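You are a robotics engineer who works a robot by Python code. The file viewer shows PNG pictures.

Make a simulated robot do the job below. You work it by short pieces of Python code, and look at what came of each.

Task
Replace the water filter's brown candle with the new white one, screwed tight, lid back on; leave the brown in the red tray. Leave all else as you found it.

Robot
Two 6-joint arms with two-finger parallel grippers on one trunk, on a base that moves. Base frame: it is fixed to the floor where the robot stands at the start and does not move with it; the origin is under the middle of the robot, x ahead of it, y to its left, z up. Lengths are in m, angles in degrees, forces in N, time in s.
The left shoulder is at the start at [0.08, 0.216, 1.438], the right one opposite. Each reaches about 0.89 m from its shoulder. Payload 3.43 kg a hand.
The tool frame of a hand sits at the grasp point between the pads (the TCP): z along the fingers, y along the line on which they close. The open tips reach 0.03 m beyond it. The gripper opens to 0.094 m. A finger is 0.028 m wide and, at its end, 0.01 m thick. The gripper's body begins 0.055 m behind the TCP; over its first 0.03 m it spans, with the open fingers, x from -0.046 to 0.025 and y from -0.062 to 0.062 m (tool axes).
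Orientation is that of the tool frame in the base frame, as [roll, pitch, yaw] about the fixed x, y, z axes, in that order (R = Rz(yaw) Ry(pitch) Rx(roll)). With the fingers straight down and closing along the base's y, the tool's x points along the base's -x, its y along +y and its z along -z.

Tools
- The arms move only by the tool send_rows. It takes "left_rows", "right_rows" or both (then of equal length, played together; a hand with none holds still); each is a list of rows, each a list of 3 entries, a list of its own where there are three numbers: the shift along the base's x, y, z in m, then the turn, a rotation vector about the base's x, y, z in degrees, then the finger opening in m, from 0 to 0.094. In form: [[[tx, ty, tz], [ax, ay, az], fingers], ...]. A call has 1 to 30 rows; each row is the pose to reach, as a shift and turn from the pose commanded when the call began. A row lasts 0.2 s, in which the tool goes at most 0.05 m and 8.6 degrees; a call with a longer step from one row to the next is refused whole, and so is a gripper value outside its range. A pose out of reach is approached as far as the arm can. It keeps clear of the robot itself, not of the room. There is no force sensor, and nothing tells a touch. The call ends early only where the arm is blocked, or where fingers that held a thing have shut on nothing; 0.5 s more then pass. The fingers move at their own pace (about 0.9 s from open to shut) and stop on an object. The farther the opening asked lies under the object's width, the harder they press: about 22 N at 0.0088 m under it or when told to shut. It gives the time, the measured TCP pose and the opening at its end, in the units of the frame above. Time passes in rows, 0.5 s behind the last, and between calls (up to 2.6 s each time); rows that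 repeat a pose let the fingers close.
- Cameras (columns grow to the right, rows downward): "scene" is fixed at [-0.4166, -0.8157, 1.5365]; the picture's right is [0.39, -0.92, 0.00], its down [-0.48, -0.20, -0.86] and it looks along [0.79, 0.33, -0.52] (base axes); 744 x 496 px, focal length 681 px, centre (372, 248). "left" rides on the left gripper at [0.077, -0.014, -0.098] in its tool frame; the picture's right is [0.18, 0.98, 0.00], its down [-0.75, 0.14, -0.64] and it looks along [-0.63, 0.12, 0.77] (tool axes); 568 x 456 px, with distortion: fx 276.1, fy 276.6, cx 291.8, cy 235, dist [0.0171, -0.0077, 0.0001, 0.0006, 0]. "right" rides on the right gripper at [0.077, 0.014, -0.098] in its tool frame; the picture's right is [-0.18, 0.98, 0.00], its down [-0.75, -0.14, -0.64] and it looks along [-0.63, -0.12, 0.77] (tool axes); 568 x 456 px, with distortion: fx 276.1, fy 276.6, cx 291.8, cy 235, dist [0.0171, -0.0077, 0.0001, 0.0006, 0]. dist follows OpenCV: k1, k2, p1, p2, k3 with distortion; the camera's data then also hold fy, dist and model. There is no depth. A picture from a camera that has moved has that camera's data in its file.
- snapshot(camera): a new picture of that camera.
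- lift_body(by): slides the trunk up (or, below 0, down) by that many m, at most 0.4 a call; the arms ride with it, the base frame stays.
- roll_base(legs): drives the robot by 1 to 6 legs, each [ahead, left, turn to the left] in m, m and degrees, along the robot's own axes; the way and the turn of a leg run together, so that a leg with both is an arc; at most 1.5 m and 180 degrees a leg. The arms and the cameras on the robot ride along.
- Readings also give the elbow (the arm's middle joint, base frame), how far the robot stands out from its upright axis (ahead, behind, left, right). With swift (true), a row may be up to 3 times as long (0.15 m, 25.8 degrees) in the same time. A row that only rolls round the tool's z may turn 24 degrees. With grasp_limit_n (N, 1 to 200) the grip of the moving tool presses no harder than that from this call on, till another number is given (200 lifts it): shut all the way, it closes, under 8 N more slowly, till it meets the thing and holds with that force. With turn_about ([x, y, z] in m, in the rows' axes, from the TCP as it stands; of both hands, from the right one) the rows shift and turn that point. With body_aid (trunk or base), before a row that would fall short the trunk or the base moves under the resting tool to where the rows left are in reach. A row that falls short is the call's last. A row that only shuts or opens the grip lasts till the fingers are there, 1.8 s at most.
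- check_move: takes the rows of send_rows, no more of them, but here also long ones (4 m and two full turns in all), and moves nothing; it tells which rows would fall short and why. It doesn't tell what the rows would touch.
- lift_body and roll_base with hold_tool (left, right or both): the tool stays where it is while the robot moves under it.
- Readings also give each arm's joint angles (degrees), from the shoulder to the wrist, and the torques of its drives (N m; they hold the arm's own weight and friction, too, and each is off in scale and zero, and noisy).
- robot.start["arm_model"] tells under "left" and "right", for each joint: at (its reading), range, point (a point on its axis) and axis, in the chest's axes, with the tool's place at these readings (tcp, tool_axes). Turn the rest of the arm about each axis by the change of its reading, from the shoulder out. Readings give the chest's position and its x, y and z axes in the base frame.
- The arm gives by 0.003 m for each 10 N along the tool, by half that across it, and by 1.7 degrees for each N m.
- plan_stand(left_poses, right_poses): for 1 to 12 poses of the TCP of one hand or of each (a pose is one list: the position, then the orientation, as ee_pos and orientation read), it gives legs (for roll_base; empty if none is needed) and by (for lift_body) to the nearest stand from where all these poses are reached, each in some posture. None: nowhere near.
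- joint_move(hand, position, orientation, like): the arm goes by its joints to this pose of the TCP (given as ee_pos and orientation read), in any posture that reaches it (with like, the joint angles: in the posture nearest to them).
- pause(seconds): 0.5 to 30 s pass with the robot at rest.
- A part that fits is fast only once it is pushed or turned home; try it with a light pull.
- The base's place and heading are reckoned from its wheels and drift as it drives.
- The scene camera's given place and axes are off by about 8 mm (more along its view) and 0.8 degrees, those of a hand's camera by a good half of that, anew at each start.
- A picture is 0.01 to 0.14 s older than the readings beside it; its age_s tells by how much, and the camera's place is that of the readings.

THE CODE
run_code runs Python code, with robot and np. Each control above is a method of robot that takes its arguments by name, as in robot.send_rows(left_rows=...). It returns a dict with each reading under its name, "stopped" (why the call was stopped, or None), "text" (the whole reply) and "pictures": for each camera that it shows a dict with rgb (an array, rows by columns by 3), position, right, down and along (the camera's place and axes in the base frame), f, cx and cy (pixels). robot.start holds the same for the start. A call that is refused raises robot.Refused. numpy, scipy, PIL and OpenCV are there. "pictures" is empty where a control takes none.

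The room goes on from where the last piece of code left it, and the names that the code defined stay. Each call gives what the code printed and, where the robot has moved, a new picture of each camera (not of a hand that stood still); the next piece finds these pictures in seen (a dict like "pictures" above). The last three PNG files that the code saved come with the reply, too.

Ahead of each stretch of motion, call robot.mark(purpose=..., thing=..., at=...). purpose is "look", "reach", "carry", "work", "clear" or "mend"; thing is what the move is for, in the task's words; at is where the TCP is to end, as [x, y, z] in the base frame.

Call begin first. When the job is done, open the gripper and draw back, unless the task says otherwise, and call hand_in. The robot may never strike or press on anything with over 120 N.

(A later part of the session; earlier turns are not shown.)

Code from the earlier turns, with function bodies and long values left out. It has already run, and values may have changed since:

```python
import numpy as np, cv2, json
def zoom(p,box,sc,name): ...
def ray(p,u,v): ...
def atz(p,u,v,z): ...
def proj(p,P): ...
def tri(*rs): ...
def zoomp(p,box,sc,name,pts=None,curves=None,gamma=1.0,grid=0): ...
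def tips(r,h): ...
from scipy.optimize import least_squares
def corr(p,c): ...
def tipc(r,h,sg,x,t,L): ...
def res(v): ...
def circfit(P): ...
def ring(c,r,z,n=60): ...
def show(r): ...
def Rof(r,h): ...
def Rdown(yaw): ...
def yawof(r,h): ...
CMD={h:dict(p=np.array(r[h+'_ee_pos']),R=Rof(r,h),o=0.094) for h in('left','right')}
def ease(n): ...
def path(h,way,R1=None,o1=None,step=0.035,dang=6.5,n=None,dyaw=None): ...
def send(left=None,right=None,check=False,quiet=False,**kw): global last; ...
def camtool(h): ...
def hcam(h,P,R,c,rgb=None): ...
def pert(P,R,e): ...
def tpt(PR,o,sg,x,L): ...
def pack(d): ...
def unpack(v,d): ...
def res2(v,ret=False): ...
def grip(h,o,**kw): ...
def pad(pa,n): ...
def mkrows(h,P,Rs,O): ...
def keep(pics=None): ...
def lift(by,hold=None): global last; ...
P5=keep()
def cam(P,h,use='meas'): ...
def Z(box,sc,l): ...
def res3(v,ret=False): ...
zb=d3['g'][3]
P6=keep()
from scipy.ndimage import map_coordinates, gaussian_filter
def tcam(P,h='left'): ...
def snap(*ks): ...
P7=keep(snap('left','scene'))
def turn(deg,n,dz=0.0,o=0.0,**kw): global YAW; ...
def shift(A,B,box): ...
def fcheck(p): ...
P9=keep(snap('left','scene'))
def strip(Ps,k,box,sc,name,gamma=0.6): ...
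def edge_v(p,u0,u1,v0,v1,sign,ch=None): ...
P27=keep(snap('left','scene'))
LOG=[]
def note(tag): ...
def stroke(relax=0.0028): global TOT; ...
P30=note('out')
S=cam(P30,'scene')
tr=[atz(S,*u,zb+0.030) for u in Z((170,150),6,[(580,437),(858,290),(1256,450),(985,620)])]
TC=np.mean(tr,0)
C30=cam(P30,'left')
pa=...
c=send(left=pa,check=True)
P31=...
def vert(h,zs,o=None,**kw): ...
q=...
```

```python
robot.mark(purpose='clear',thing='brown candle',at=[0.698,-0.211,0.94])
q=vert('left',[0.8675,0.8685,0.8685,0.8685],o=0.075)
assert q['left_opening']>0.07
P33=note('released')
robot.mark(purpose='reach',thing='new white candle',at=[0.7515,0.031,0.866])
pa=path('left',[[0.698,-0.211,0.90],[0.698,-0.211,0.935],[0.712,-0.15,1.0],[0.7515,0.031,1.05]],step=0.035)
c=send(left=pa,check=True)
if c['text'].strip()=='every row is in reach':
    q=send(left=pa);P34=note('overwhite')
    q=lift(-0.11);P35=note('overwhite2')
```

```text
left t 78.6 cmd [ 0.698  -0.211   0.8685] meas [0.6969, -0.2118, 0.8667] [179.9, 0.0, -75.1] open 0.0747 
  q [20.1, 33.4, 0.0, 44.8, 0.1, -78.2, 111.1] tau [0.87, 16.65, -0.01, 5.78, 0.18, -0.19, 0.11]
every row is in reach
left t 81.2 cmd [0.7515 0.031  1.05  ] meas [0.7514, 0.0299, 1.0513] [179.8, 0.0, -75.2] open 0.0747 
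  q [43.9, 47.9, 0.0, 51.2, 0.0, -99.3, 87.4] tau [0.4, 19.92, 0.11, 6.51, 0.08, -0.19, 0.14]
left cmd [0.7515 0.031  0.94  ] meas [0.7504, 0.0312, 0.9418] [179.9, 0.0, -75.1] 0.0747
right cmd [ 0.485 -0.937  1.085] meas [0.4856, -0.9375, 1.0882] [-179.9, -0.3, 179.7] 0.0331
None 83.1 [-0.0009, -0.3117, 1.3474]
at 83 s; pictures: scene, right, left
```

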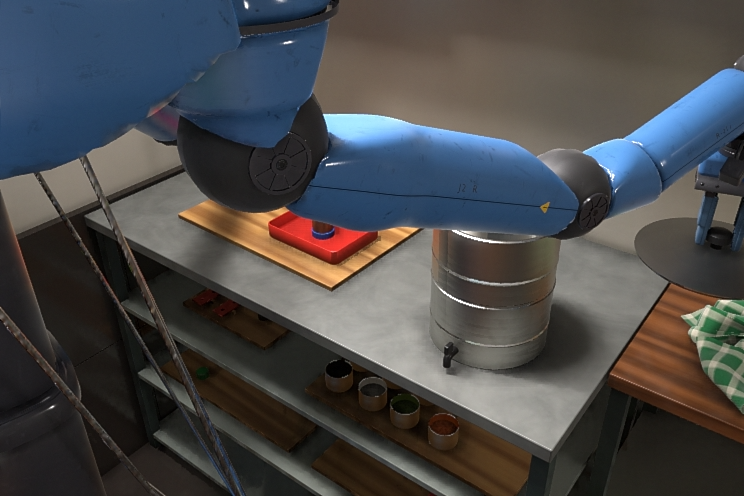

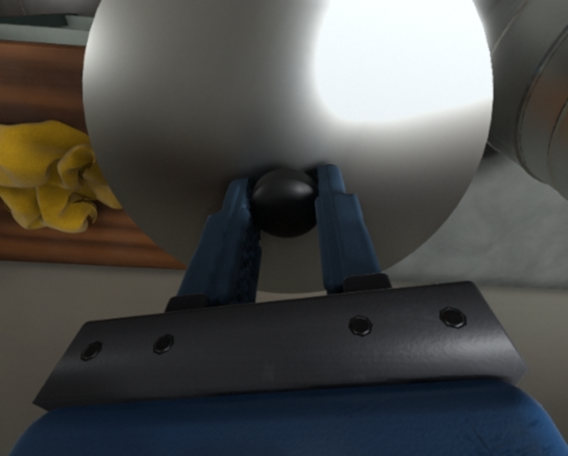

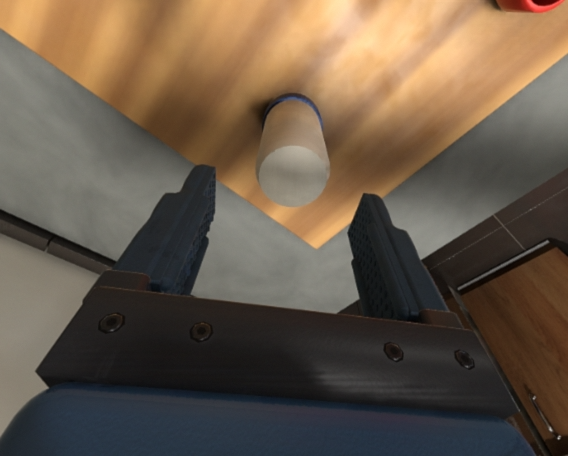

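```python
def fitring(c,cen,rad,z,angs=None,win=4,free='xyr',it=3):
    img=gaussian_filter(c['rgb'].astype(float),(0.7,0.7,0))
    a=np.radians(np.arange(0,360,6) if angs is None else np.array(angs));p=np.array([cen[0],cen[1],rad,z],float)
    idx=['xyrz'.index(k) for k in free]
    for k in range(it):
        f3=lambda rr:np.c_[p[0]+rr*np.cos(a),p[1]+rr*np.sin(a),np.full(len(a),p[3])]
        u=proj(c,f3(p[2]));tn=proj(c,np.c_[p[0]+p[2]*np.cos(a+.01),p[1]+p[2]*np.sin(a+.01),np.full(len(a),p[3])])-u
        n=np.c_[tn[:,1],-tn[:,0]];n/=np.linalg.norm(n,axis=1)[:,None]
        w=win if k==0 else 1.75;ts=np.arange(-w,w+.01,.25);E=[]
        for ui,ni in zip(u,n):
            xy=ui+ts[:,None]*ni-0.5
            pr=np.array([map_coordinates(img[...,ch],[xy[:,1],xy[:,0]],order=3,prefilter=False) for ch in range(3)])
            g=np.linalg.norm(np.gradient(pr,axis=1),axis=0);i=np.argmax(g)
            if 0<i<len(ts)-1 and g[i]>0.5: E.append(ui+ts[i]*ni)
        rays=[ray(c,*e) for e in E];O=rays[0][0];D=np.array([x[1] for x in rays])
        def rs(v):
            pp=p.copy();pp[idx]=v;X=O+D*((pp[3]-O[2])/D[:,2])[:,None];return np.hypot(X[:,0]-pp[0],X[:,1]-pp[1])-pp[2]
        g=least_squares(rs,p[idx],loss='cauchy',f_scale=0.0003,x_scale=0.001);p[idx]=g.x
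    return p,len(E),round(float(np.median(np.abs(g.fun))),5)
print('brown P5',fitring(tcam(P5),[-.001,.0006],.02,.0571))
T=tcam(P31);print('brown in hand',fitring(T,[0.001,0],.02,-.023,free='xyz'),fitring(tcam(P27),[0.001,0],.02,-.023,free='xyz'),fitring(tcam(P9),[0.001,0],.02,-.024,free='xyz'))
print('brown released',fitring(tcam(P33),[0.001,0],.02,-.023,free='xyz'))
T34,T35=tcam(P34),tcam(P35)
w=fitring(T35,[0,.002],.02,.054,free='xyz');print('white',w,fitring(T35,[0,.002],.02,.052),fitring(T34,[0,.002],.02,.162))
w=w[0]
zoomp(T35,(220,70,370,220),8,'a.png',curves=[ring(w,.02,w[3],40),ring(w,.025,w[3]+.085,40),ring(w,.025,w[3]+.099,40)],grid=20)
```

```text
brown P5 (array([-0.0012,  0.001 ,  0.0198,  0.0571]), 53, 4e-05)
brown in hand (array([-0.0011,  0.0004,  0.02  , -0.0227]), 49, 0.00012) (array([-0.0001,  0.0003,  0.02  , -0.023 ]), 45, 1e-05) (array([-0.0026,  0.0005,  0.02  , -0.0222]), 50, 9e-05)
brown released (array([ 0.0055, -0.0007,  0.02  , -0.0263]), 18, 0.00023)
white (array([0.0023, 0.0025, 0.02  , 0.0525]), 55, 1e-05) (array([0.0026, 0.0024, 0.0199, 0.052 ]), 55, 1e-05) (array([0.0014, 0.0021, 0.02  , 0.162 ]), 55, 1e-05)
at 83 s; pictures: a.png
```

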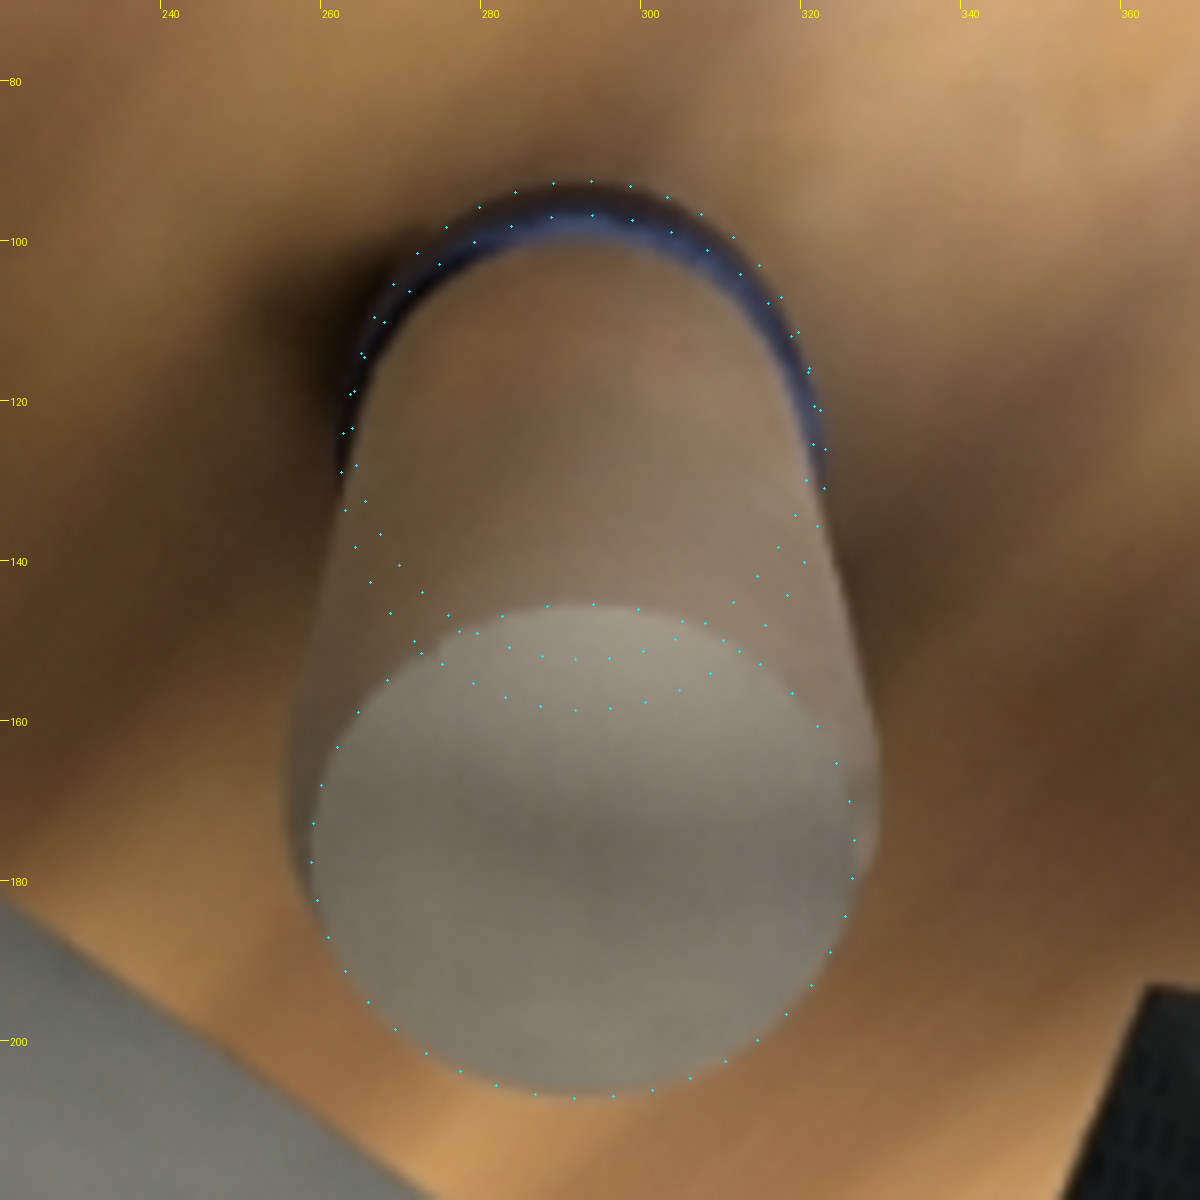

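```python
WP=np.array([0.7505,0.0265,0.8635])
robot.mark(purpose='reach',thing='new white candle',at=WP.tolist())
pa=path('left',[[WP[0],WP[1],0.915],WP],o1=0.060,n=6)
c=send(left=pa,check=True)
if c['text'].strip()=='every row is in reach':
    q=send(left=pa);P36=note('atwhite');T=tcam(P36)
    w=fitring(T,[-.0018,0.0004],.02,-.024,free='xyz',win=6);print(w);w=w[0]
    zoomp(T,(200,110,380,320),6,'a.png',curves=[ring(w,.02,w[3],40),ring(w,.025,w[3]+.085,40),ring(w,.025,w[3]+.099,40)],grid=20,gamma=0.7)
for nm in('P9','P15','P16','P21','P22','P27'): print(nm,fitring(tcam(globals()[nm]),[0.0,0],.02,-.023,free='xyz',win=5))
```

```text
every row is in reach
left t 84.7 cmd [0.7505 0.0265 0.8635] meas [0.7506, 0.0267, 0.8642] [179.9, 0.0, -75.1] open 0.0596 
  q [43.6, 48.9, 0.0, 35.6, 0.0, -84.6, 87.7] tau [1.06, 19.62, 0.06, 6.31, 0.19, -0.26, 0.06]
(array([-0.002 ,  0.0003,  0.02  , -0.0241]), 45, 0.0001)
P9 (array([-0.0026,  0.0005,  0.02  , -0.0222]), 50, 9e-05)
P15 (array([-0.0011,  0.0004,  0.02  , -0.0217]), 49, 0.0001)
P16 (array([-0.0013,  0.0005,  0.02  , -0.0213]), 49, 9e-05)
P21 (array([-0.0009,  0.0004,  0.02  , -0.0221]), 51, 0.0001)
P22 (array([-0.001 ,  0.0004,  0.02  , -0.0218]), 50, 0.0001)
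P27 (array([-0.0001,  0.0003,  0.02  , -0.0229]), 46, 1e-05)
at 85 s; pictures: scene, left, a.png
```

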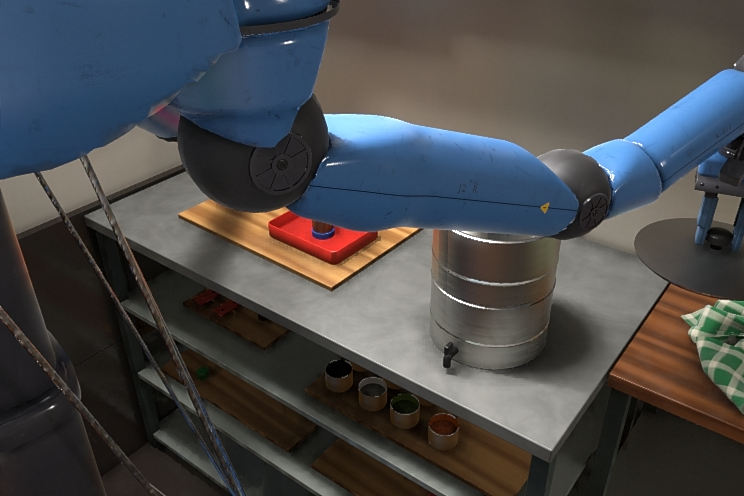

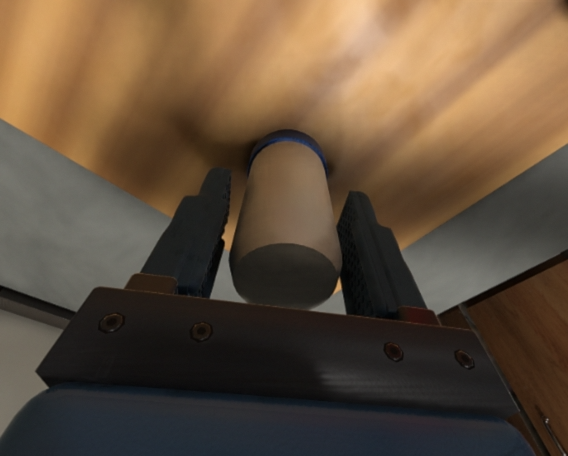

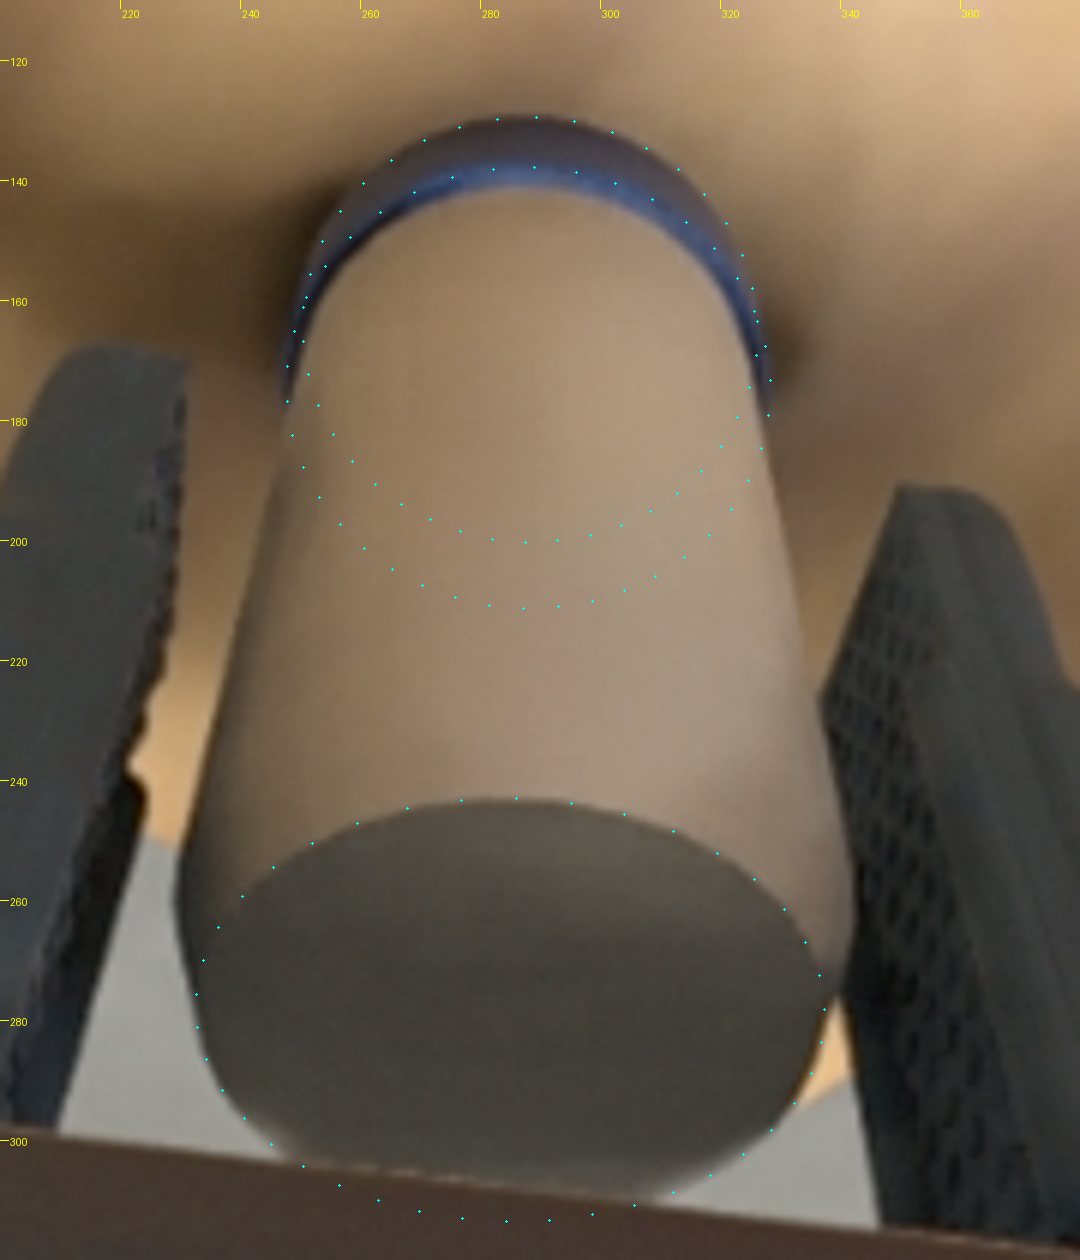

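```python
robot.mark(purpose='reach',thing='new white candle',at=WP.tolist())
q=grip('left',0.0);assert 0.043<q['left_opening']<0.047
robot.mark(purpose='carry',thing='new white candle',at=[0.5097,-0.664,0.996])
q=lift(0.11);P37=note('whiteup')
print(fitring(tcam(P37),[-.002,0.0004],.02,-.024,free='xyz',win=5))
YAW=110.
pa=path('left',[[0.755,-0.03,1.02],[0.745,-0.25,1.085],[0.665,-0.50,1.133],[0.585,-0.603,1.138],[0.5097,-0.664,1.135]],Rdown(YAW),step=0.038)
c=send(left=pa,check=True)
if c['text'].strip()=='every row is in reach':
    q=send(left=pa);P38=note('overstub');fcheck(P38['p']['scene'])
```

```text
left t 86.0 cmd [0.7505 0.0265 0.8635] meas [0.751, 0.0263, 0.8643] [179.8, 0.1, -75.1] open 0.0452 
  q [43.4, 49.2, 0.0, 34.9, -0.2, -84.3, 87.8] tau [0.35, 19.99, -0.04, 5.87, 0.41, -0.03, 0.05]
left cmd [0.7505 0.0265 0.9735] meas [0.7495, 0.0265, 0.9729] [179.8, 0.0, -75.1] 0.0452
right cmd [ 0.485 -0.937  1.195] meas [0.4863, -0.9372, 1.1946] [-179.9, -0.3, 179.7] 0.0331
None 88.0 [-0.0007, -0.3112, 1.4567]
(array([-0.0021,  0.0004,  0.02  , -0.0245]), 45, 0.0001)
every row is in reach
left t 92.7 cmd [ 0.5097 -0.664   1.135 ] meas [0.5098, -0.6639, 1.1358] [-179.9, 0.3, -70.2] open 0.0452 
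  q [-29.8, 51.3, 0.0, 60.4, -0.2, -111.9, 166.0] tau [1.27, 22.3, 0.09, 6.43, 0.2, -0.11, 0.04]
tap (array([-0.2 ,  0.11], dtype=float32), 0.946) foot (array([ 0.15, -0.04], dtype=float32), 0.993) pale (array([-0.29, -0.02], dtype=float32), 0.993)
at 93 s; pictures: scene, right, left
```

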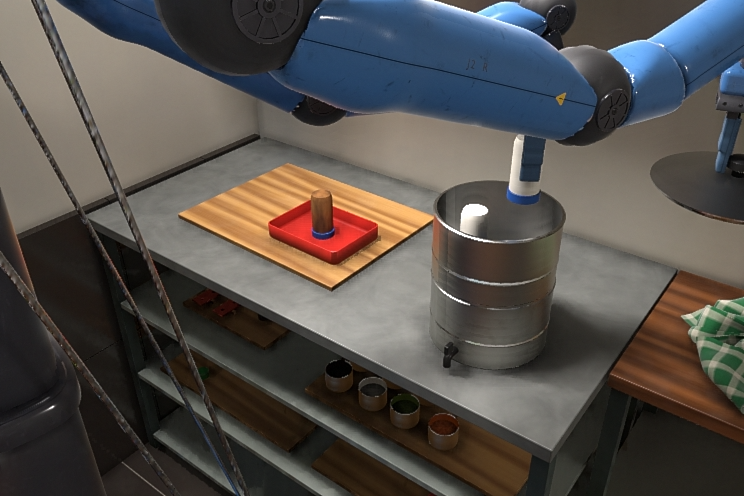

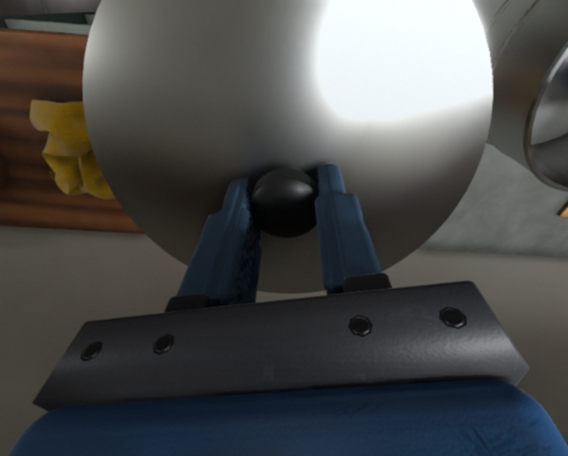

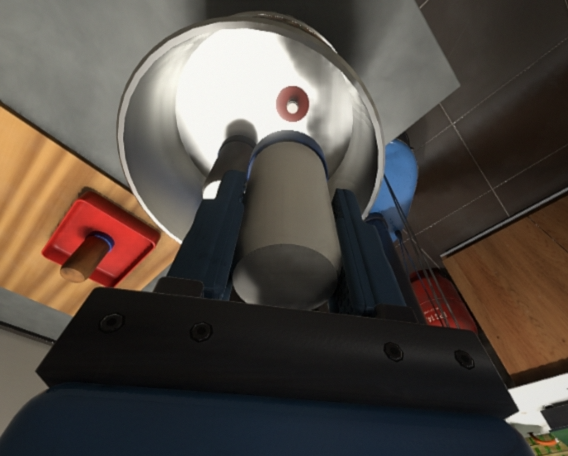

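```python
def washer(P,angs=None):
    T=tcam(P);z=P['cmd']['left']['p'][2]-0.9165
    w=fitring(T,[-.002,0.002],.0173,z,angs=angs,win=5);return w
def cbase(P,z=0.0605): return fitring(tcam(P),[-.002,0.0004],.025,z+0.014,angs=np.arange(-70,55,4),win=2.5,free='xy')
print('P30 washer',washer(P30),'base',cbase(P30,.062));print('P38 washer',washer(P38),'base',cbase(P38),'P36 base',cbase(P36,.0609))
robot.mark(purpose='carry',thing='new white candle',at=[0.5097,-0.664,0.996])
q=send(left=path('left',[[0.5092,-0.6642,1.07]],n=4));P39=note('halfdown')
w=washer(P39,np.arange(-100,85,5));print(w,cbase(P39));w=w[0]
zoomp(tcam(P39),(240,80,340,180),10,'a.png',curves=[ring(w,w[2],w[3],40),ring(w,.006,w[3]-.013,16)],grid=10)
```

```text
P30 washer (array([-0.0016, -0.0001,  0.0174,  0.2235]), 60, 2e-05) base (array([-0.0012,  0.0001,  0.025 ,  0.076 ]), 31, 0.0)
P38 washer (array([0.0016, 0.0024, 0.0174, 0.2185]), 60, 2e-05) base (array([-0.0023,  0.0001,  0.025 ,  0.0745]), 32, 0.00015) P36 base (array([-0.0019, -0.0003,  0.025 ,  0.0749]), 31, 1e-05)
left t 93.9 cmd [ 0.5092 -0.6642  1.07  ] meas [0.5074, -0.6653, 1.0702] [-179.9, 0.2, -70.2] open 0.0452 
  q [-29.9, 48.6, 0.0, 53.6, -0.2, -102.4, 166.1] tau [1.11, 21.11, 0.08, 6.97, 0.17, -0.21, 0.06]
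(array([0.0018, 0.001 , 0.0173, 0.1535]), 37, 4e-05) (array([-0.0022,  0.0001,  0.025 ,  0.0745]), 32, 1e-05)
at 94 s; pictures: scene, left, a.png
```

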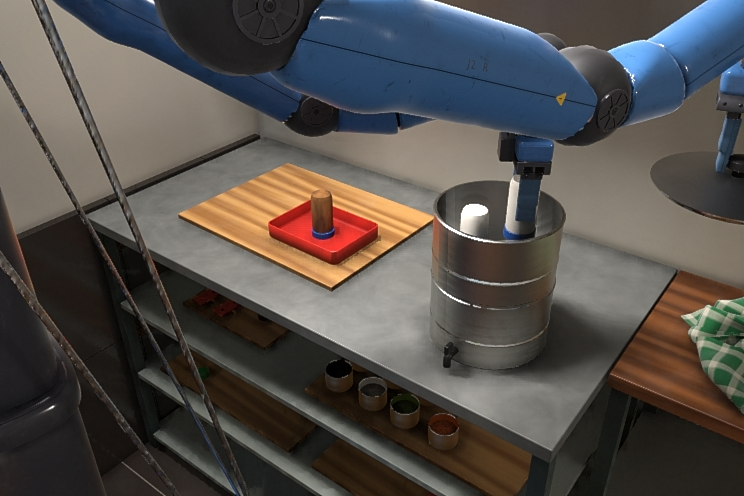

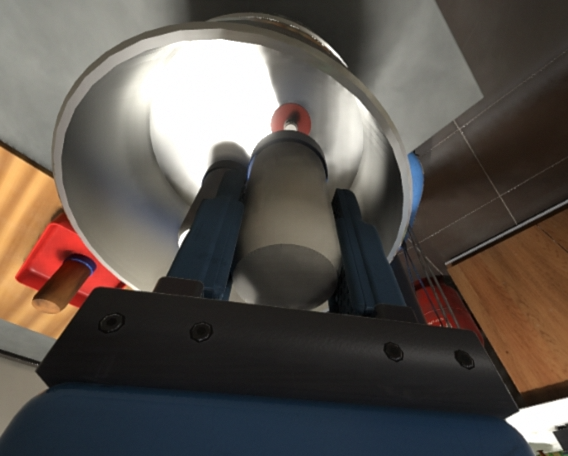

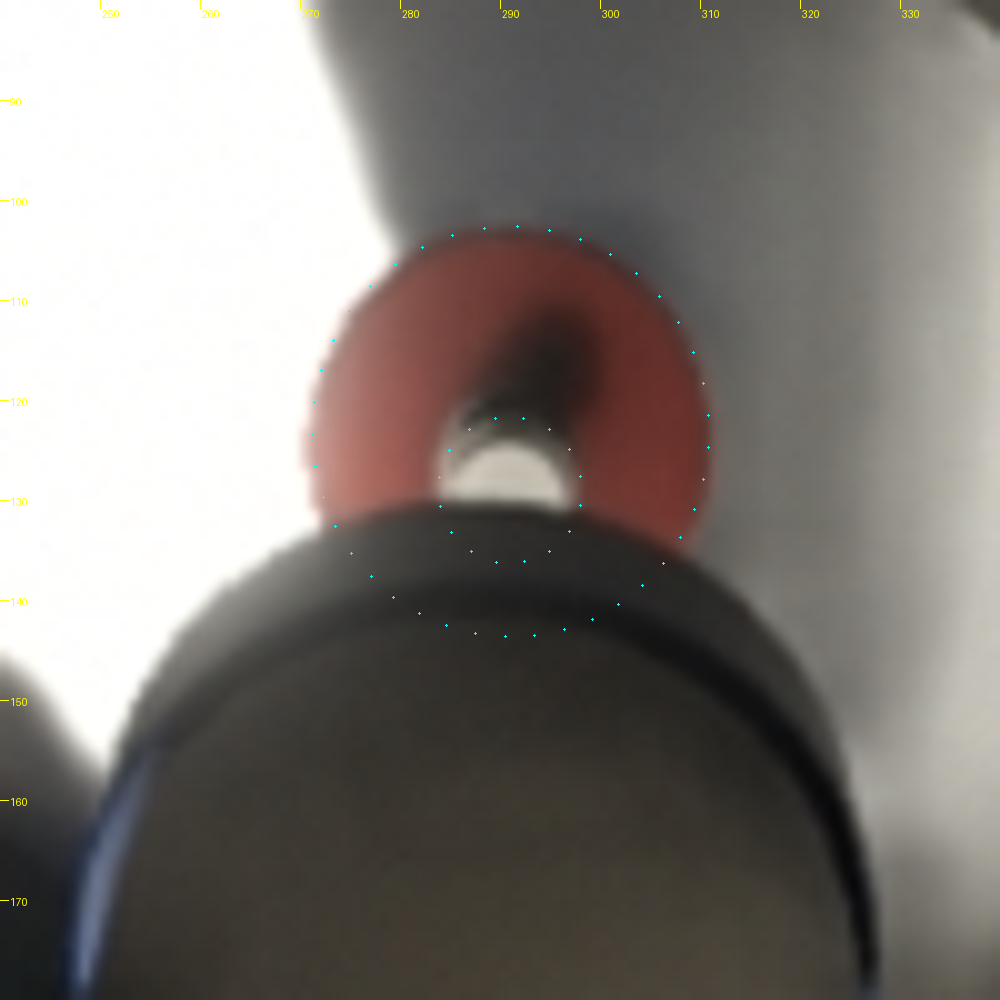

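```python
robot.mark(purpose='carry',thing='new white candle',at=[0.5097,-0.6674,0.996])
q=send(left=path('left',[[0.5097,-0.6674,1.036]],n=4));P40=note('down2')
T=tcam(P40);w=fitring(T,[-.002,0.0],.0173,1.036-.9165,angs=np.arange(-60,42,4),win=2.5,free='xy');print(w,cbase(P40));w=w[0]
zoomp(T,(240,95,340,165),12,'a.png',curves=[ring(w,w[2],w[3],40)],grid=10)
```

```text
left t 95.2 cmd [ 0.5097 -0.6674  1.036 ] meas [0.509, -0.6688, 1.0369] [-179.9, 0.2, -70.2] open 0.0452 
  q [-30.1, 49.1, 0.0, 46.7, -0.2, -96.0, 166.3] tau [0.85, 21.06, 0.06, 7.06, 0.14, -0.25, 0.08]
(array([-0.0016, -0.0003,  0.0173,  0.1195]), 26, 0.00012) (array([-0.0022,  0.0001,  0.025 ,  0.0745]), 29, 1e-05)
at 95 s; pictures: scene, left, a.png
```

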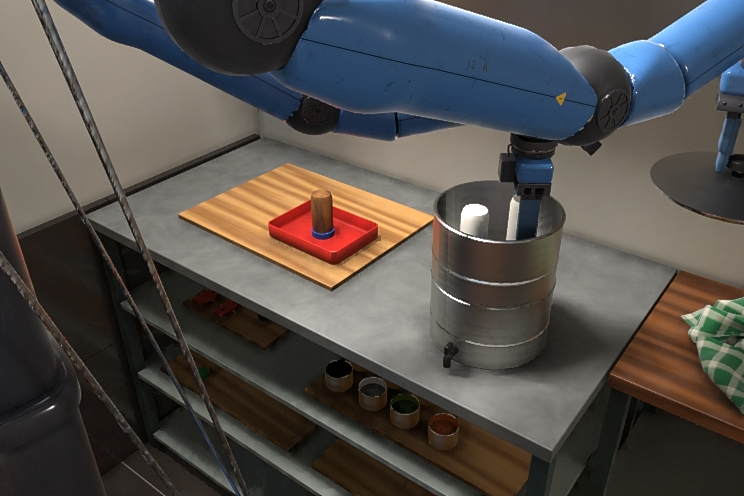

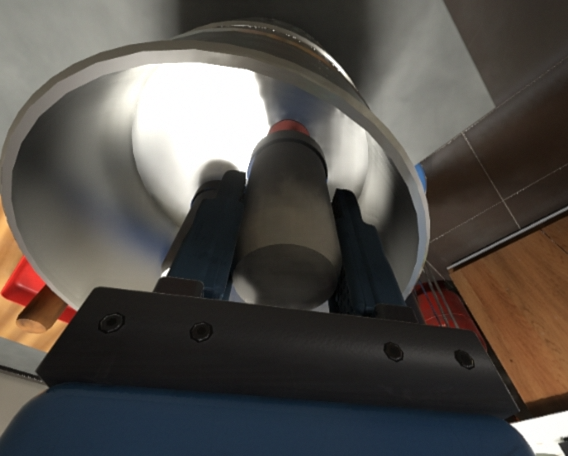

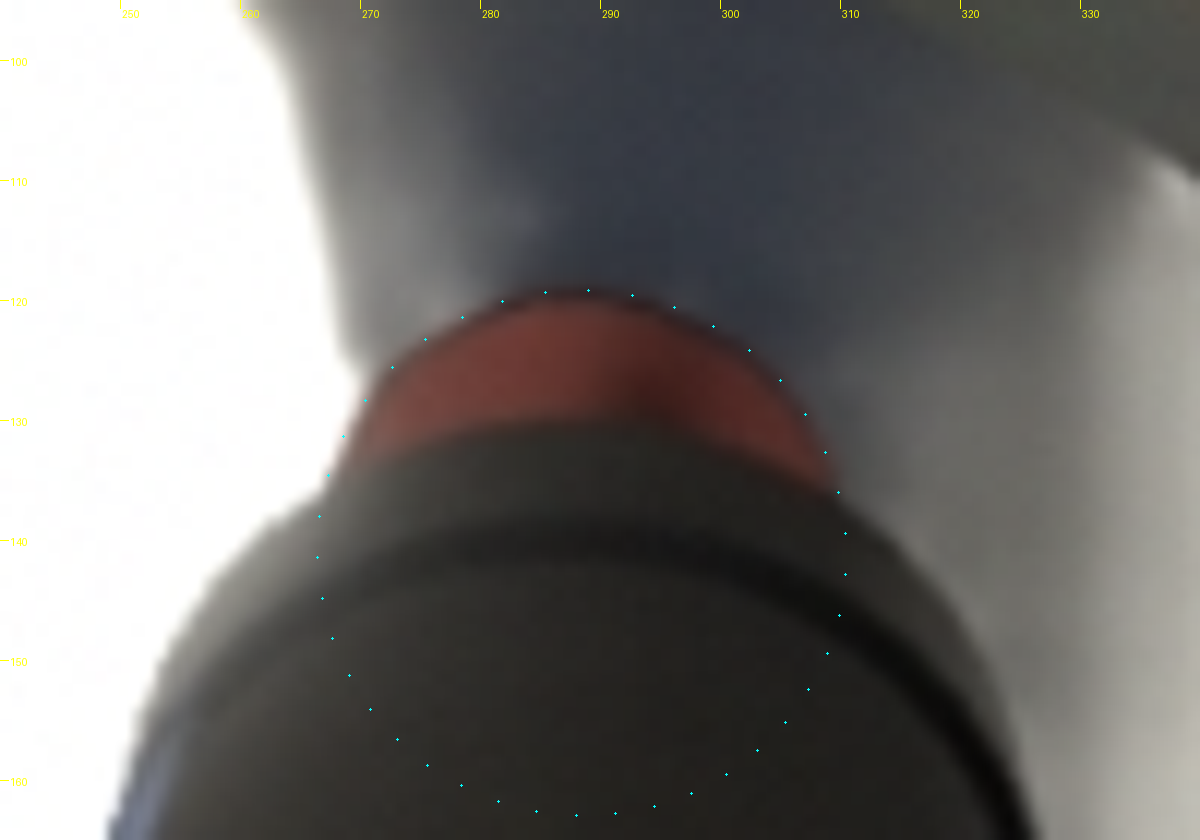

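```python
robot.mark(purpose='carry',thing='new white candle',at=[0.5099,-0.6673,0.993])
c=CMD['left'];zs=[1.027,1.016,1.008,1.003,1.000]
q=send(left=([np.array([0.5099,-0.6673,z]) for z in zs],[c['R']]*5,[0.]*5))
if q['left_joint torques'][3]>5.7:
    q=vert('left',[0.997,0.9945,0.9925])
P41=note('seated');fcheck(P41['p']['scene']);print(fitring(tcam(P41),[-.002,0.0004],.02,-.024,free='xyz',win=5),cbase(P41))
```

```text
left t 96.5 cmd [ 0.5099 -0.6673  1.    ] meas [0.5089, -0.6689, 1.0008] [-179.9, 0.3, -70.2] open 0.0452 
  q [-30.1, 50.1, 0.0, 38.3, -0.2, -88.6, 166.3] tau [0.68, 21.63, -0.03, 7.09, 0.14, -0.14, 0.1]
left t 97.6 cmd [ 0.5099 -0.6673  0.9925] meas [0.5077, -0.6667, 0.9957] [-179.9, 0.4, -70.2] open 0.0452 
  q [-30.0, 50.8, 0.0, 35.8, -0.1, -86.9, 166.2] tau [0.27, 19.11, 0.05, 6.06, 0.09, 0.04, 0.12]
tap (array([-0.25,  0.14], dtype=float32), 0.945) foot (array([0.24, 0.01], dtype=float32), 0.995) pale (array([0.8 , 0.15], dtype=float32), 0.993)
(array([-0.0023,  0.0003,  0.02  , -0.0247]), 33, 3e-05) (array([-0.0011,  0.0007,  0.025 ,  0.0745]), 18, 0.00017)
at 98 s; pictures: scene, left
```

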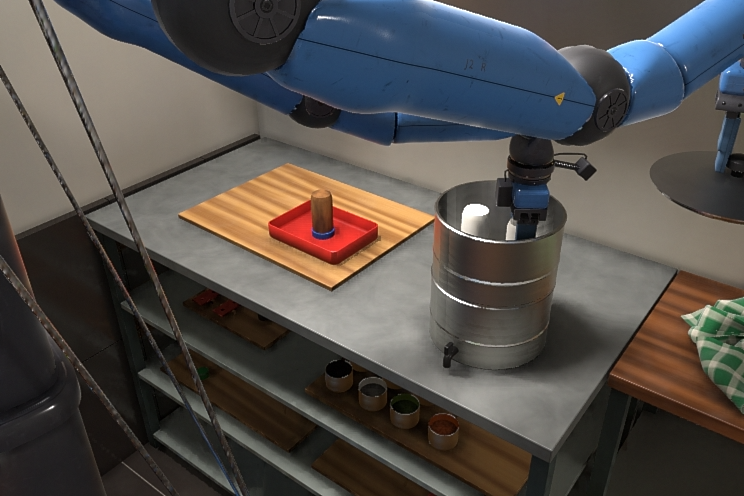

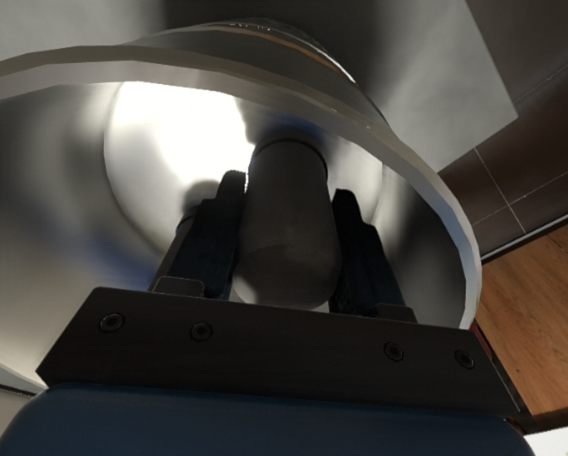

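```python
def turn(deg,n,dz=0.0,o=0.0,dxy=(0,0),**kw):
    global YAW
    p=CMD['left']['p'];t=np.arange(1,n+1)/n
    q=send(left=([p+np.r_[dxy,dz]*x for x in t],[Rdown(YAW+deg*x) for x in t],[o]*n),**kw)
    if not kw.get('check'): YAW+=deg
    return q
def ctop(P): return fitring(tcam(P),[-.002,0.0004],.02,-.024,free='xyz',win=5)
robot.mark(purpose='work',thing='new white candle',at=[0.5096,-0.666,0.988])
TIN=0
q=turn(-166,9,dz=-0.0008,dxy=(-0.0003,0.0013));TIN+=166;P=note('in');fcheck(P['p']['scene']);print(ctop(P))
assert not q['stopped'] and q['left_joint torques'][6]>-0.15
q=turn(-166,7,dz=-0.0004);TIN+=166;P42=note('in');fcheck(P42['p']['scene'])
```

```text
left t 99.9 cmd [ 0.5096 -0.666   0.9917] meas [0.5085, -0.6661, 0.9951] [-179.9, 0.2, 123.8] open 0.045 
  q [-29.9, 49.6, 0.0, 38.2, 0.1, -87.5, 0.1] tau [0.97, 18.59, 0.02, 4.94, 0.15, -0.17, 0.04]
tap (array([-0.25,  0.13], dtype=float32), 0.947) foot (array([ 0.31, -0.  ], dtype=float32), 0.995) pale (array([0.76, 0.12], dtype=float32), 0.995)
(array([-0.0023,  0.0003,  0.02  , -0.0244]), 47, 0.0001)
left t 101.7 cmd [ 0.5096 -0.666   0.9913] meas [0.5079, -0.6676, 0.9937] [-180.0, 0.2, -42.2] open 0.045 
  q [-30.0, 50.4, 0.0, 36.4, 0.0, -86.9, -165.9] tau [1.18, 19.03, 0.12, 5.16, 0.05, -0.16, 0.04]
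tap (array([-0.24,  0.14], dtype=float32), 0.946) foot (array([0.29, 0.01], dtype=float32), 0.995) pale (array([0.74, 0.14], dtype=float32), 0.997)
at 102 s; pictures: scene, left
```

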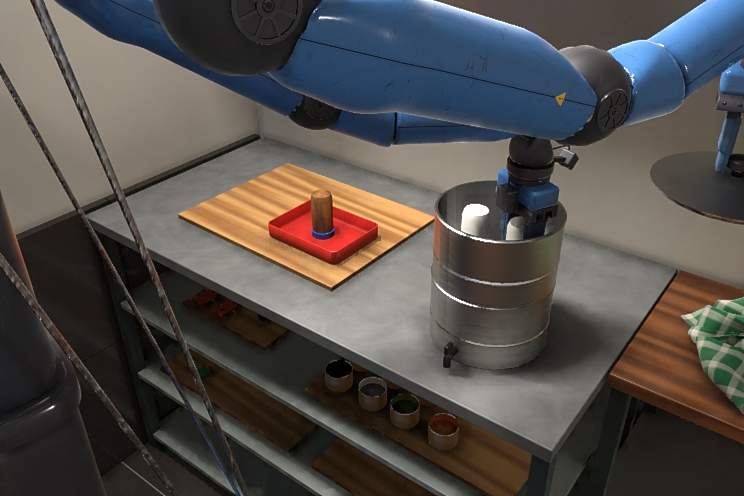

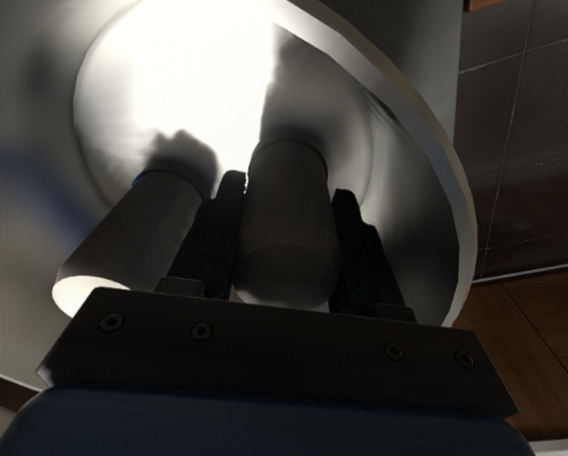

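```python
OPEN=[]
def regrip(back=332,dz=0.0):
    q=turn(0,3,dz=dz,o=0.060);assert q['left_opening']>0.056
    OPEN.append(note('openw'))
    q=turn(back,int(np.ceil(back/23.8)),o=0.060,quiet=True);assert not q['stopped']
    q=turn(0,3,o=0.0);assert 0.043<q['left_opening']<0.047
def half(deg=166,n=7,dz=-0.0007):
    global TIN
    q=turn(-deg,n,dz=dz);TIN+=deg;P=note('in%d'%TIN);fcheck(P['p']['scene']);print('in',TIN,ctop(P));return q
robot.mark(purpose='work',thing='new white candle',at=[0.5096,-0.666,0.99])
regrip(dz=0.001)
q=half();assert not q['stopped'] and q['left_joint torques'][6]>-0.15
q=half()
strip([P7,P42,OPEN[0],LOG[-1]],'scene',(498,205,538,245),9,'a.png')
```

```text
left t 103.2 cmd [ 0.5096 -0.666   0.9923] meas [0.5084, -0.6666, 0.9927] [179.9, 0.2, -41.8] open 0.0603 
  q [-29.9, 50.3, 0.0, 36.5, 0.0, -86.9, -165.4] tau [1.42, 20.05, 0.04, 6.32, 0.15, -0.23, 0.05]
left t 107.6 cmd [ 0.5096 -0.666   0.9923] meas [0.5081, -0.6664, 0.9926] [179.7, 0.3, -69.8] open 0.046 
  q [-29.9, 50.1, 0.0, 36.7, 0.1, -87.0, 166.4] tau [1.14, 21.98, 0.01, 6.9, 0.13, 0.25, 0.09]
left t 109.5 cmd [ 0.5096 -0.666   0.9916] meas [0.5083, -0.6683, 0.9921] [179.7, 0.2, 123.9] open 0.0454 
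  q [-30.0, 49.7, 0.0, 37.3, -0.2, -86.8, 0.3] tau [1.55, 20.86, 0.13, 6.05, -0.03, -0.49, 0.06]
tap (array([-0.22,  0.15], dtype=float32), 0.943) foot (array([0.3 , 0.03], dtype=float32), 0.993) pale (array([0.45, 0.03], dtype=float32), 0.981)
in 498 (array([-0.0009,  0.0004,  0.02  , -0.0258]), 45, 0.0001)
left t 111.2 cmd [ 0.5096 -0.666   0.9909] meas [0.5092, -0.667, 0.991] [179.8, 0.1, -42.2] open 0.0454 
  q [-29.8, 50.1, 0.0, 36.5, 0.2, -86.7, -165.9] tau [0.88, 22.57, 0.19, 6.61, 0.26, 0.33, 0.12]
tap (array([-0.25,  0.11], dtype=float32), 0.948) foot (array([ 0.25, -0.07], dtype=float32), 0.991) pale (array([ 0.36, -0.34], dtype=float32), 0.988)
in 664 (array([-0.001 ,  0.0005,  0.02  , -0.0258]), 40, 0.0001)
at 111 s; pictures: scene, left, a.png
```

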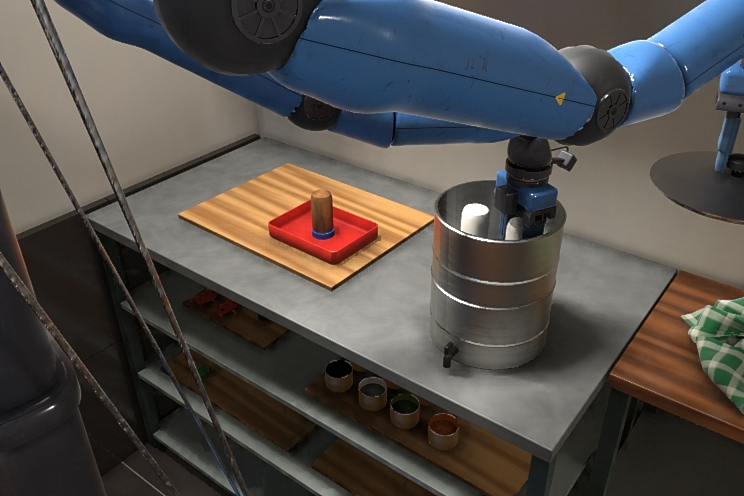

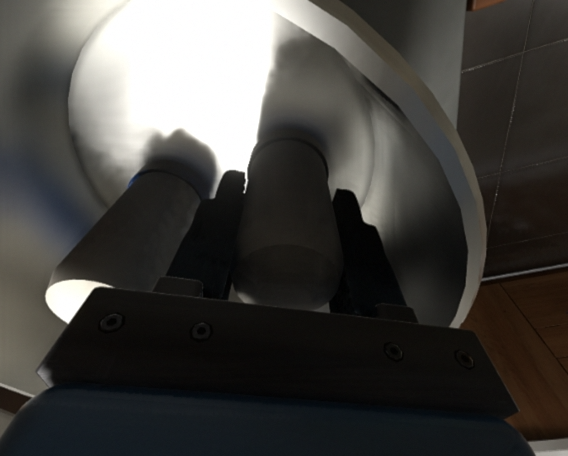

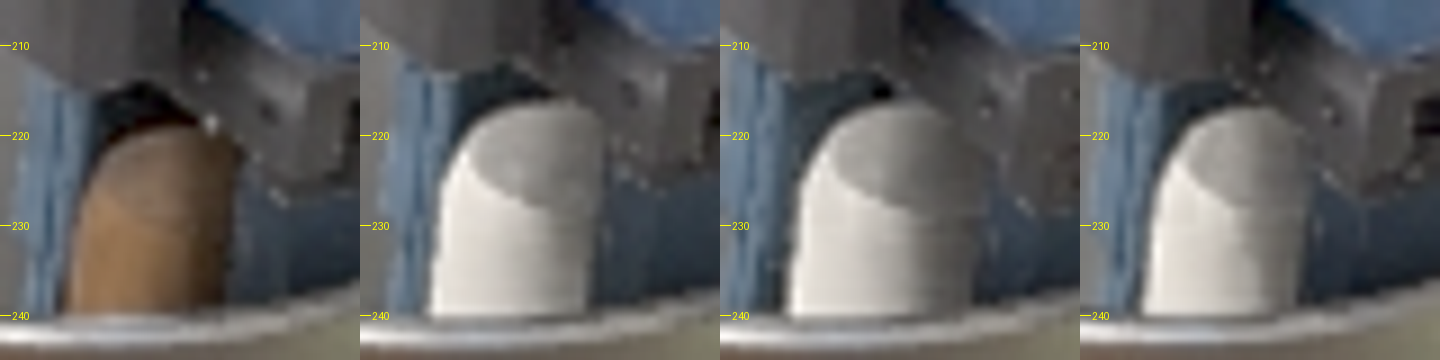

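```python
def pale(P):
    T=tcam(P);c=P['cmd']['left'];g=c['R'].inv().apply(np.array([.5321,-.585,1.0125])-np.r_[.5096,-.6651,c['p'][2]])+[-.0015,0,0]
    return fitring(T,g[:2],.02,g[2],free='xyz',win=7,it=4)
for nm,P in [('P9',P9),('P27',P27)]+[(P['tag'],P) for P in LOG if P['tag'] in('turn1492','in','in498')]:
    a,b=ctop(P),pale(P);print(nm,a,b,'above pale %.4f'%(b[0][3]-a[0][3]))
def regrip(back=332,dz=0.0,dxy=(0.0003,-0.0008)):
    q=turn(0,3,dz=dz,o=0.060,quiet=True);assert q['left_opening']>0.056
    OPEN.append(note('openw'))
    q=turn(back,int(np.ceil(back/23.8)),o=0.060,dxy=dxy,quiet=True);assert not q['stopped']
    q=turn(0,3,o=0.0);assert 0.043<q['left_opening']<0.047
def half(deg=166,n=7,dz=-0.0007,dxy=(0,0)):
    global TIN
    q=turn(-deg,n,dz=dz,dxy=dxy);TIN+=deg;P=note('in%d'%TIN);fcheck(P['p']['scene']);print('in',TIN,ctop(P));return q
ok=lambda q: not q['stopped'] and q['left_joint torques'][6]>-0.1
robot.mark(purpose='work',thing='new white candle',at=[0.5096,-0.666,0.99])
regrip(dz=0.0005)
q=half(dxy=(-0.0003,0.0008));assert ok(q);print(pale(LOG[-1]))
q=half();assert ok(q)
regrip(dz=0.001)
q=half(dxy=(-0.0003,0.0008));assert ok(q);print(pale(LOG[-1]))
q=half(n=8)
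strip([P6,OPEN[0],OPEN[1],OPEN[2]],'scene',(498,205,538,245),9,'a.png')
```

```text
P9 (array([-0.0026,  0.0005,  0.02  , -0.0222]), 50, 9e-05) (array([ 0.0337,  0.0764,  0.02  , -0.0218]), 38, 8e-05) above pale 0.0004
P27 (array([-0.0001,  0.0003,  0.02  , -0.023 ]), 46, 1e-05) (array([ 0.0513,  0.0641,  0.02  , -0.0162]), 20, 0.00014) above pale 0.0068
turn1492 (array([-0.0009,  0.0004,  0.02  , -0.0229]), 48, 5e-05) (array([ 0.0512,  0.0662,  0.02  , -0.0147]), 43, 2e-05) above pale 0.0082
in (array([-0.0023,  0.0003,  0.02  , -0.0244]), 47, 0.0001) (array([ 0.0517,  0.0649,  0.02  , -0.0188]), 41, 1e-05) above pale 0.0056
in (array([-0.0021,  0.0003,  0.02  , -0.0247]), 37, 0.0001) (array([-0.0384, -0.0756,  0.02  , -0.0194]), 32, 3e-05) above pale 0.0053
in498 (array([-0.0009,  0.0004,  0.02  , -0.0258]), 45, 0.0001) (array([ 0.0526,  0.0655,  0.02  , -0.0214]), 38, 1e-05) above pale 0.0045
left t 117.0 cmd [ 0.5099 -0.6668  0.9914] meas [0.5088, -0.6668, 0.9923] [-180.0, 0.2, -69.8] open 0.0454 
  q [-30.0, 50.3, 0.0, 36.4, -0.2, -86.8, 166.5] tau [-0.47, 19.33, 0.08, 5.21, 0.64, -0.46, 0.09]
left t 118.9 cmd [ 0.5096 -0.666   0.9907] meas [0.5087, -0.6655, 0.9912] [-180.0, 0.1, 124.0] open 0.0454 
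  q [-29.9, 49.4, 0.0, 37.9, 0.1, -87.1, 0.2] tau [1.27, 18.51, 0.12, 5.88, 0.15, -0.4, 0.04]
tap (array([-0.22,  0.14], dtype=float32), 0.947) foot (array([ 0.11, -0.02], dtype=float32), 0.992) pale (array([ 0.47, -0.23], dtype=float32), 0.976)
in 830 (array([-0.0024,  0.0004,  0.02  , -0.0241]), 46, 0.0001)
(array([ 0.0512,  0.0653,  0.02  , -0.0216]), 39, 0.0)
left t 120.6 cmd [ 0.5096 -0.666   0.99  ] meas [0.5095, -0.6673, 0.9907] [-179.9, 0.2, -42.2] open 0.0454 
  q [-29.9, 50.2, 0.0, 36.3, -0.1, -86.6, -165.8] tau [-0.53, 19.25, 0.0, 4.96, 0.54, -0.5, 0.02]
tap (array([-0.25,  0.19], dtype=float32), 0.942) foot (array([ 0.18, -0.05], dtype=float32), 0.993) pale (array([ 0.45, -0.19], dtype=float32), 0.983)
in 996 (array([-0.0023,  0.0003,  0.02  , -0.0244]), 38, 9e-05)
left t 126.6 cmd [ 0.5099 -0.6668  0.991 ] meas [0.5096, -0.6677, 0.9918] [179.7, 0.1, -69.9] open 0.0456 
  q [-29.9, 50.4, 0.0, 36.0, 0.1, -86.5, 166.3] tau [0.88, 19.87, 0.05, 6.15, 0.21, 0.16, 0.09]
left t 128.5 cmd [ 0.5096 -0.666   0.9903] meas [0.5076, -0.6666, 0.9902] [179.8, 0.1, 124.3] open 0.0456 
  q [-29.9, 49.9, 0.0, 36.8, -0.2, -86.6, 0.5] tau [0.94, 20.17, 0.01, 6.27, 0.25, 0.25, 0.06]
tap (array([-0.24,  0.1 ], dtype=float32), 0.948) foot (array([ 0.22, -0.06], dtype=float32), 0.993) pale (array([ 0.66, -0.23], dtype=float32), 0.996)
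in 1162 (array([-0.0029,  0.0004,  0.02  , -0.023 ]), 51, 0.0001)
(array([ 0.0508,  0.0654,  0.02  , -0.0218]), 39, 1e-05)
left t 130.4 cmd [ 0.5096 -0.666   0.9896] meas [0.5112, -0.6678, 0.9903] [179.8, 0.2, -42.0] open 0.0456 
  q [-29.8, 50.6, 0.0, 35.5, 0.2, -86.0, -165.8] tau [-0.67, 19.57, 0.12, 5.26, 0.45, -0.39, 0.06]
tap (array([-0.24,  0.14], dtype=float32), 0.951) foot (array([ 0.27, -0.04], dtype=float32), 0.993) pale (array([ 0.66, -0.19], dtype=float32), 0.997)
in 1328 (array([-0.0027,  0.0004,  0.02  , -0.0233]), 39, 0.0001)
at 130 s; pictures: scene, a.png
```

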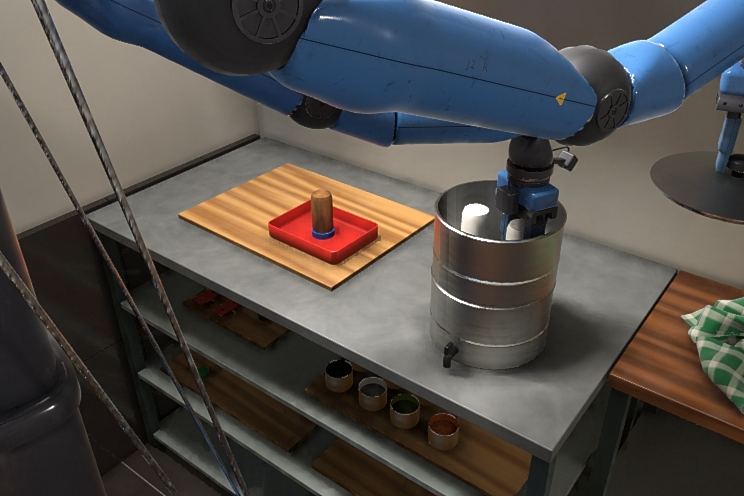

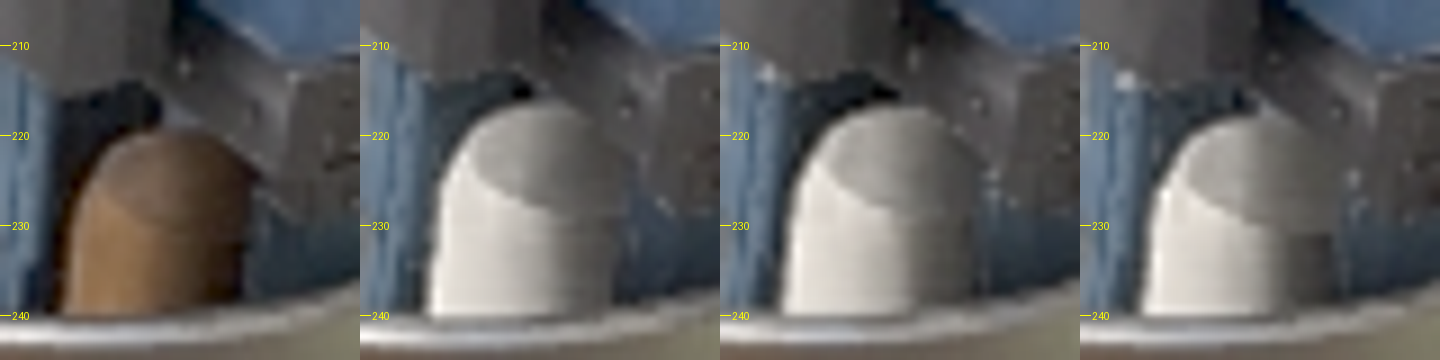

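```python
robot.mark(purpose='work',thing='new white candle',at=[0.5096,-0.666,0.989])
regrip(back=309,dz=0.0008,dxy=(0.0001,-0.0005))
def step(deg,n):
    global TIN
    q=turn(-deg,n,dz=-deg/360*0.0015);TIN+=deg;P=note('in%d'%TIN);fcheck(P['p']['scene'])
    lag=(q['left_orientation'][2]-180-YAW+180)%360-180
    print('in',TIN,'tau7',q['left_joint torques'][6],'lag %.1f'%lag);return q
for deg,n in[(80,6),(30,3),(30,3),(30,3),(30,3),(30,3)]:
    q=step(deg,n)
    if q['stopped'] or q['left_joint torques'][6]<-0.06: break
```

```text
left t 136.6 cmd [ 0.5097 -0.6665  0.9904] meas [0.5092, -0.6682, 0.9917] [179.9, 0.0, -92.8] open 0.0448 
  q [-29.9, 50.4, 0.0, 35.9, 0.1, -86.3, 143.4] tau [1.29, 19.58, 0.14, 5.17, 0.02, -0.4, 0.09]
left t 138.2 cmd [ 0.5097 -0.6665  0.9901] meas [0.5087, -0.6677, 0.9913] [179.8, 0.0, -173.1] open 0.0448 
  q [-30.0, 50.5, 0.0, 35.5, -0.1, -86.2, 63.3] tau [1.13, 20.44, 0.04, 5.9, 0.1, 0.37, 0.07]
tap (array([-0.2,  0.1], dtype=float32), 0.949) foot (array([ 0.08, -0.01], dtype=float32), 0.992) pale (array([ 0.59, -0.36], dtype=float32), 0.996)
in 1408 tau7 0.07 lag -0.1
left t 139.1 cmd [ 0.5097 -0.6665  0.9899] meas [0.5095, -0.6664, 0.9909] [179.8, 0.0, 157.2] open 0.0448 
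  q [-30.0, 50.3, 0.0, 36.0, -0.1, -86.4, 33.5] tau [0.92, 22.14, 0.09, 6.65, 0.12, 0.14, -0.09]
tap (array([-0.22,  0.13], dtype=float32), 0.948) foot (array([0.28, 0.05], dtype=float32), 0.994) pale (array([ 0.66, -0.22], dtype=float32), 0.997)
in 1438 tau7 -0.09 lag 0.2
at 139 s; pictures: scene, left
```

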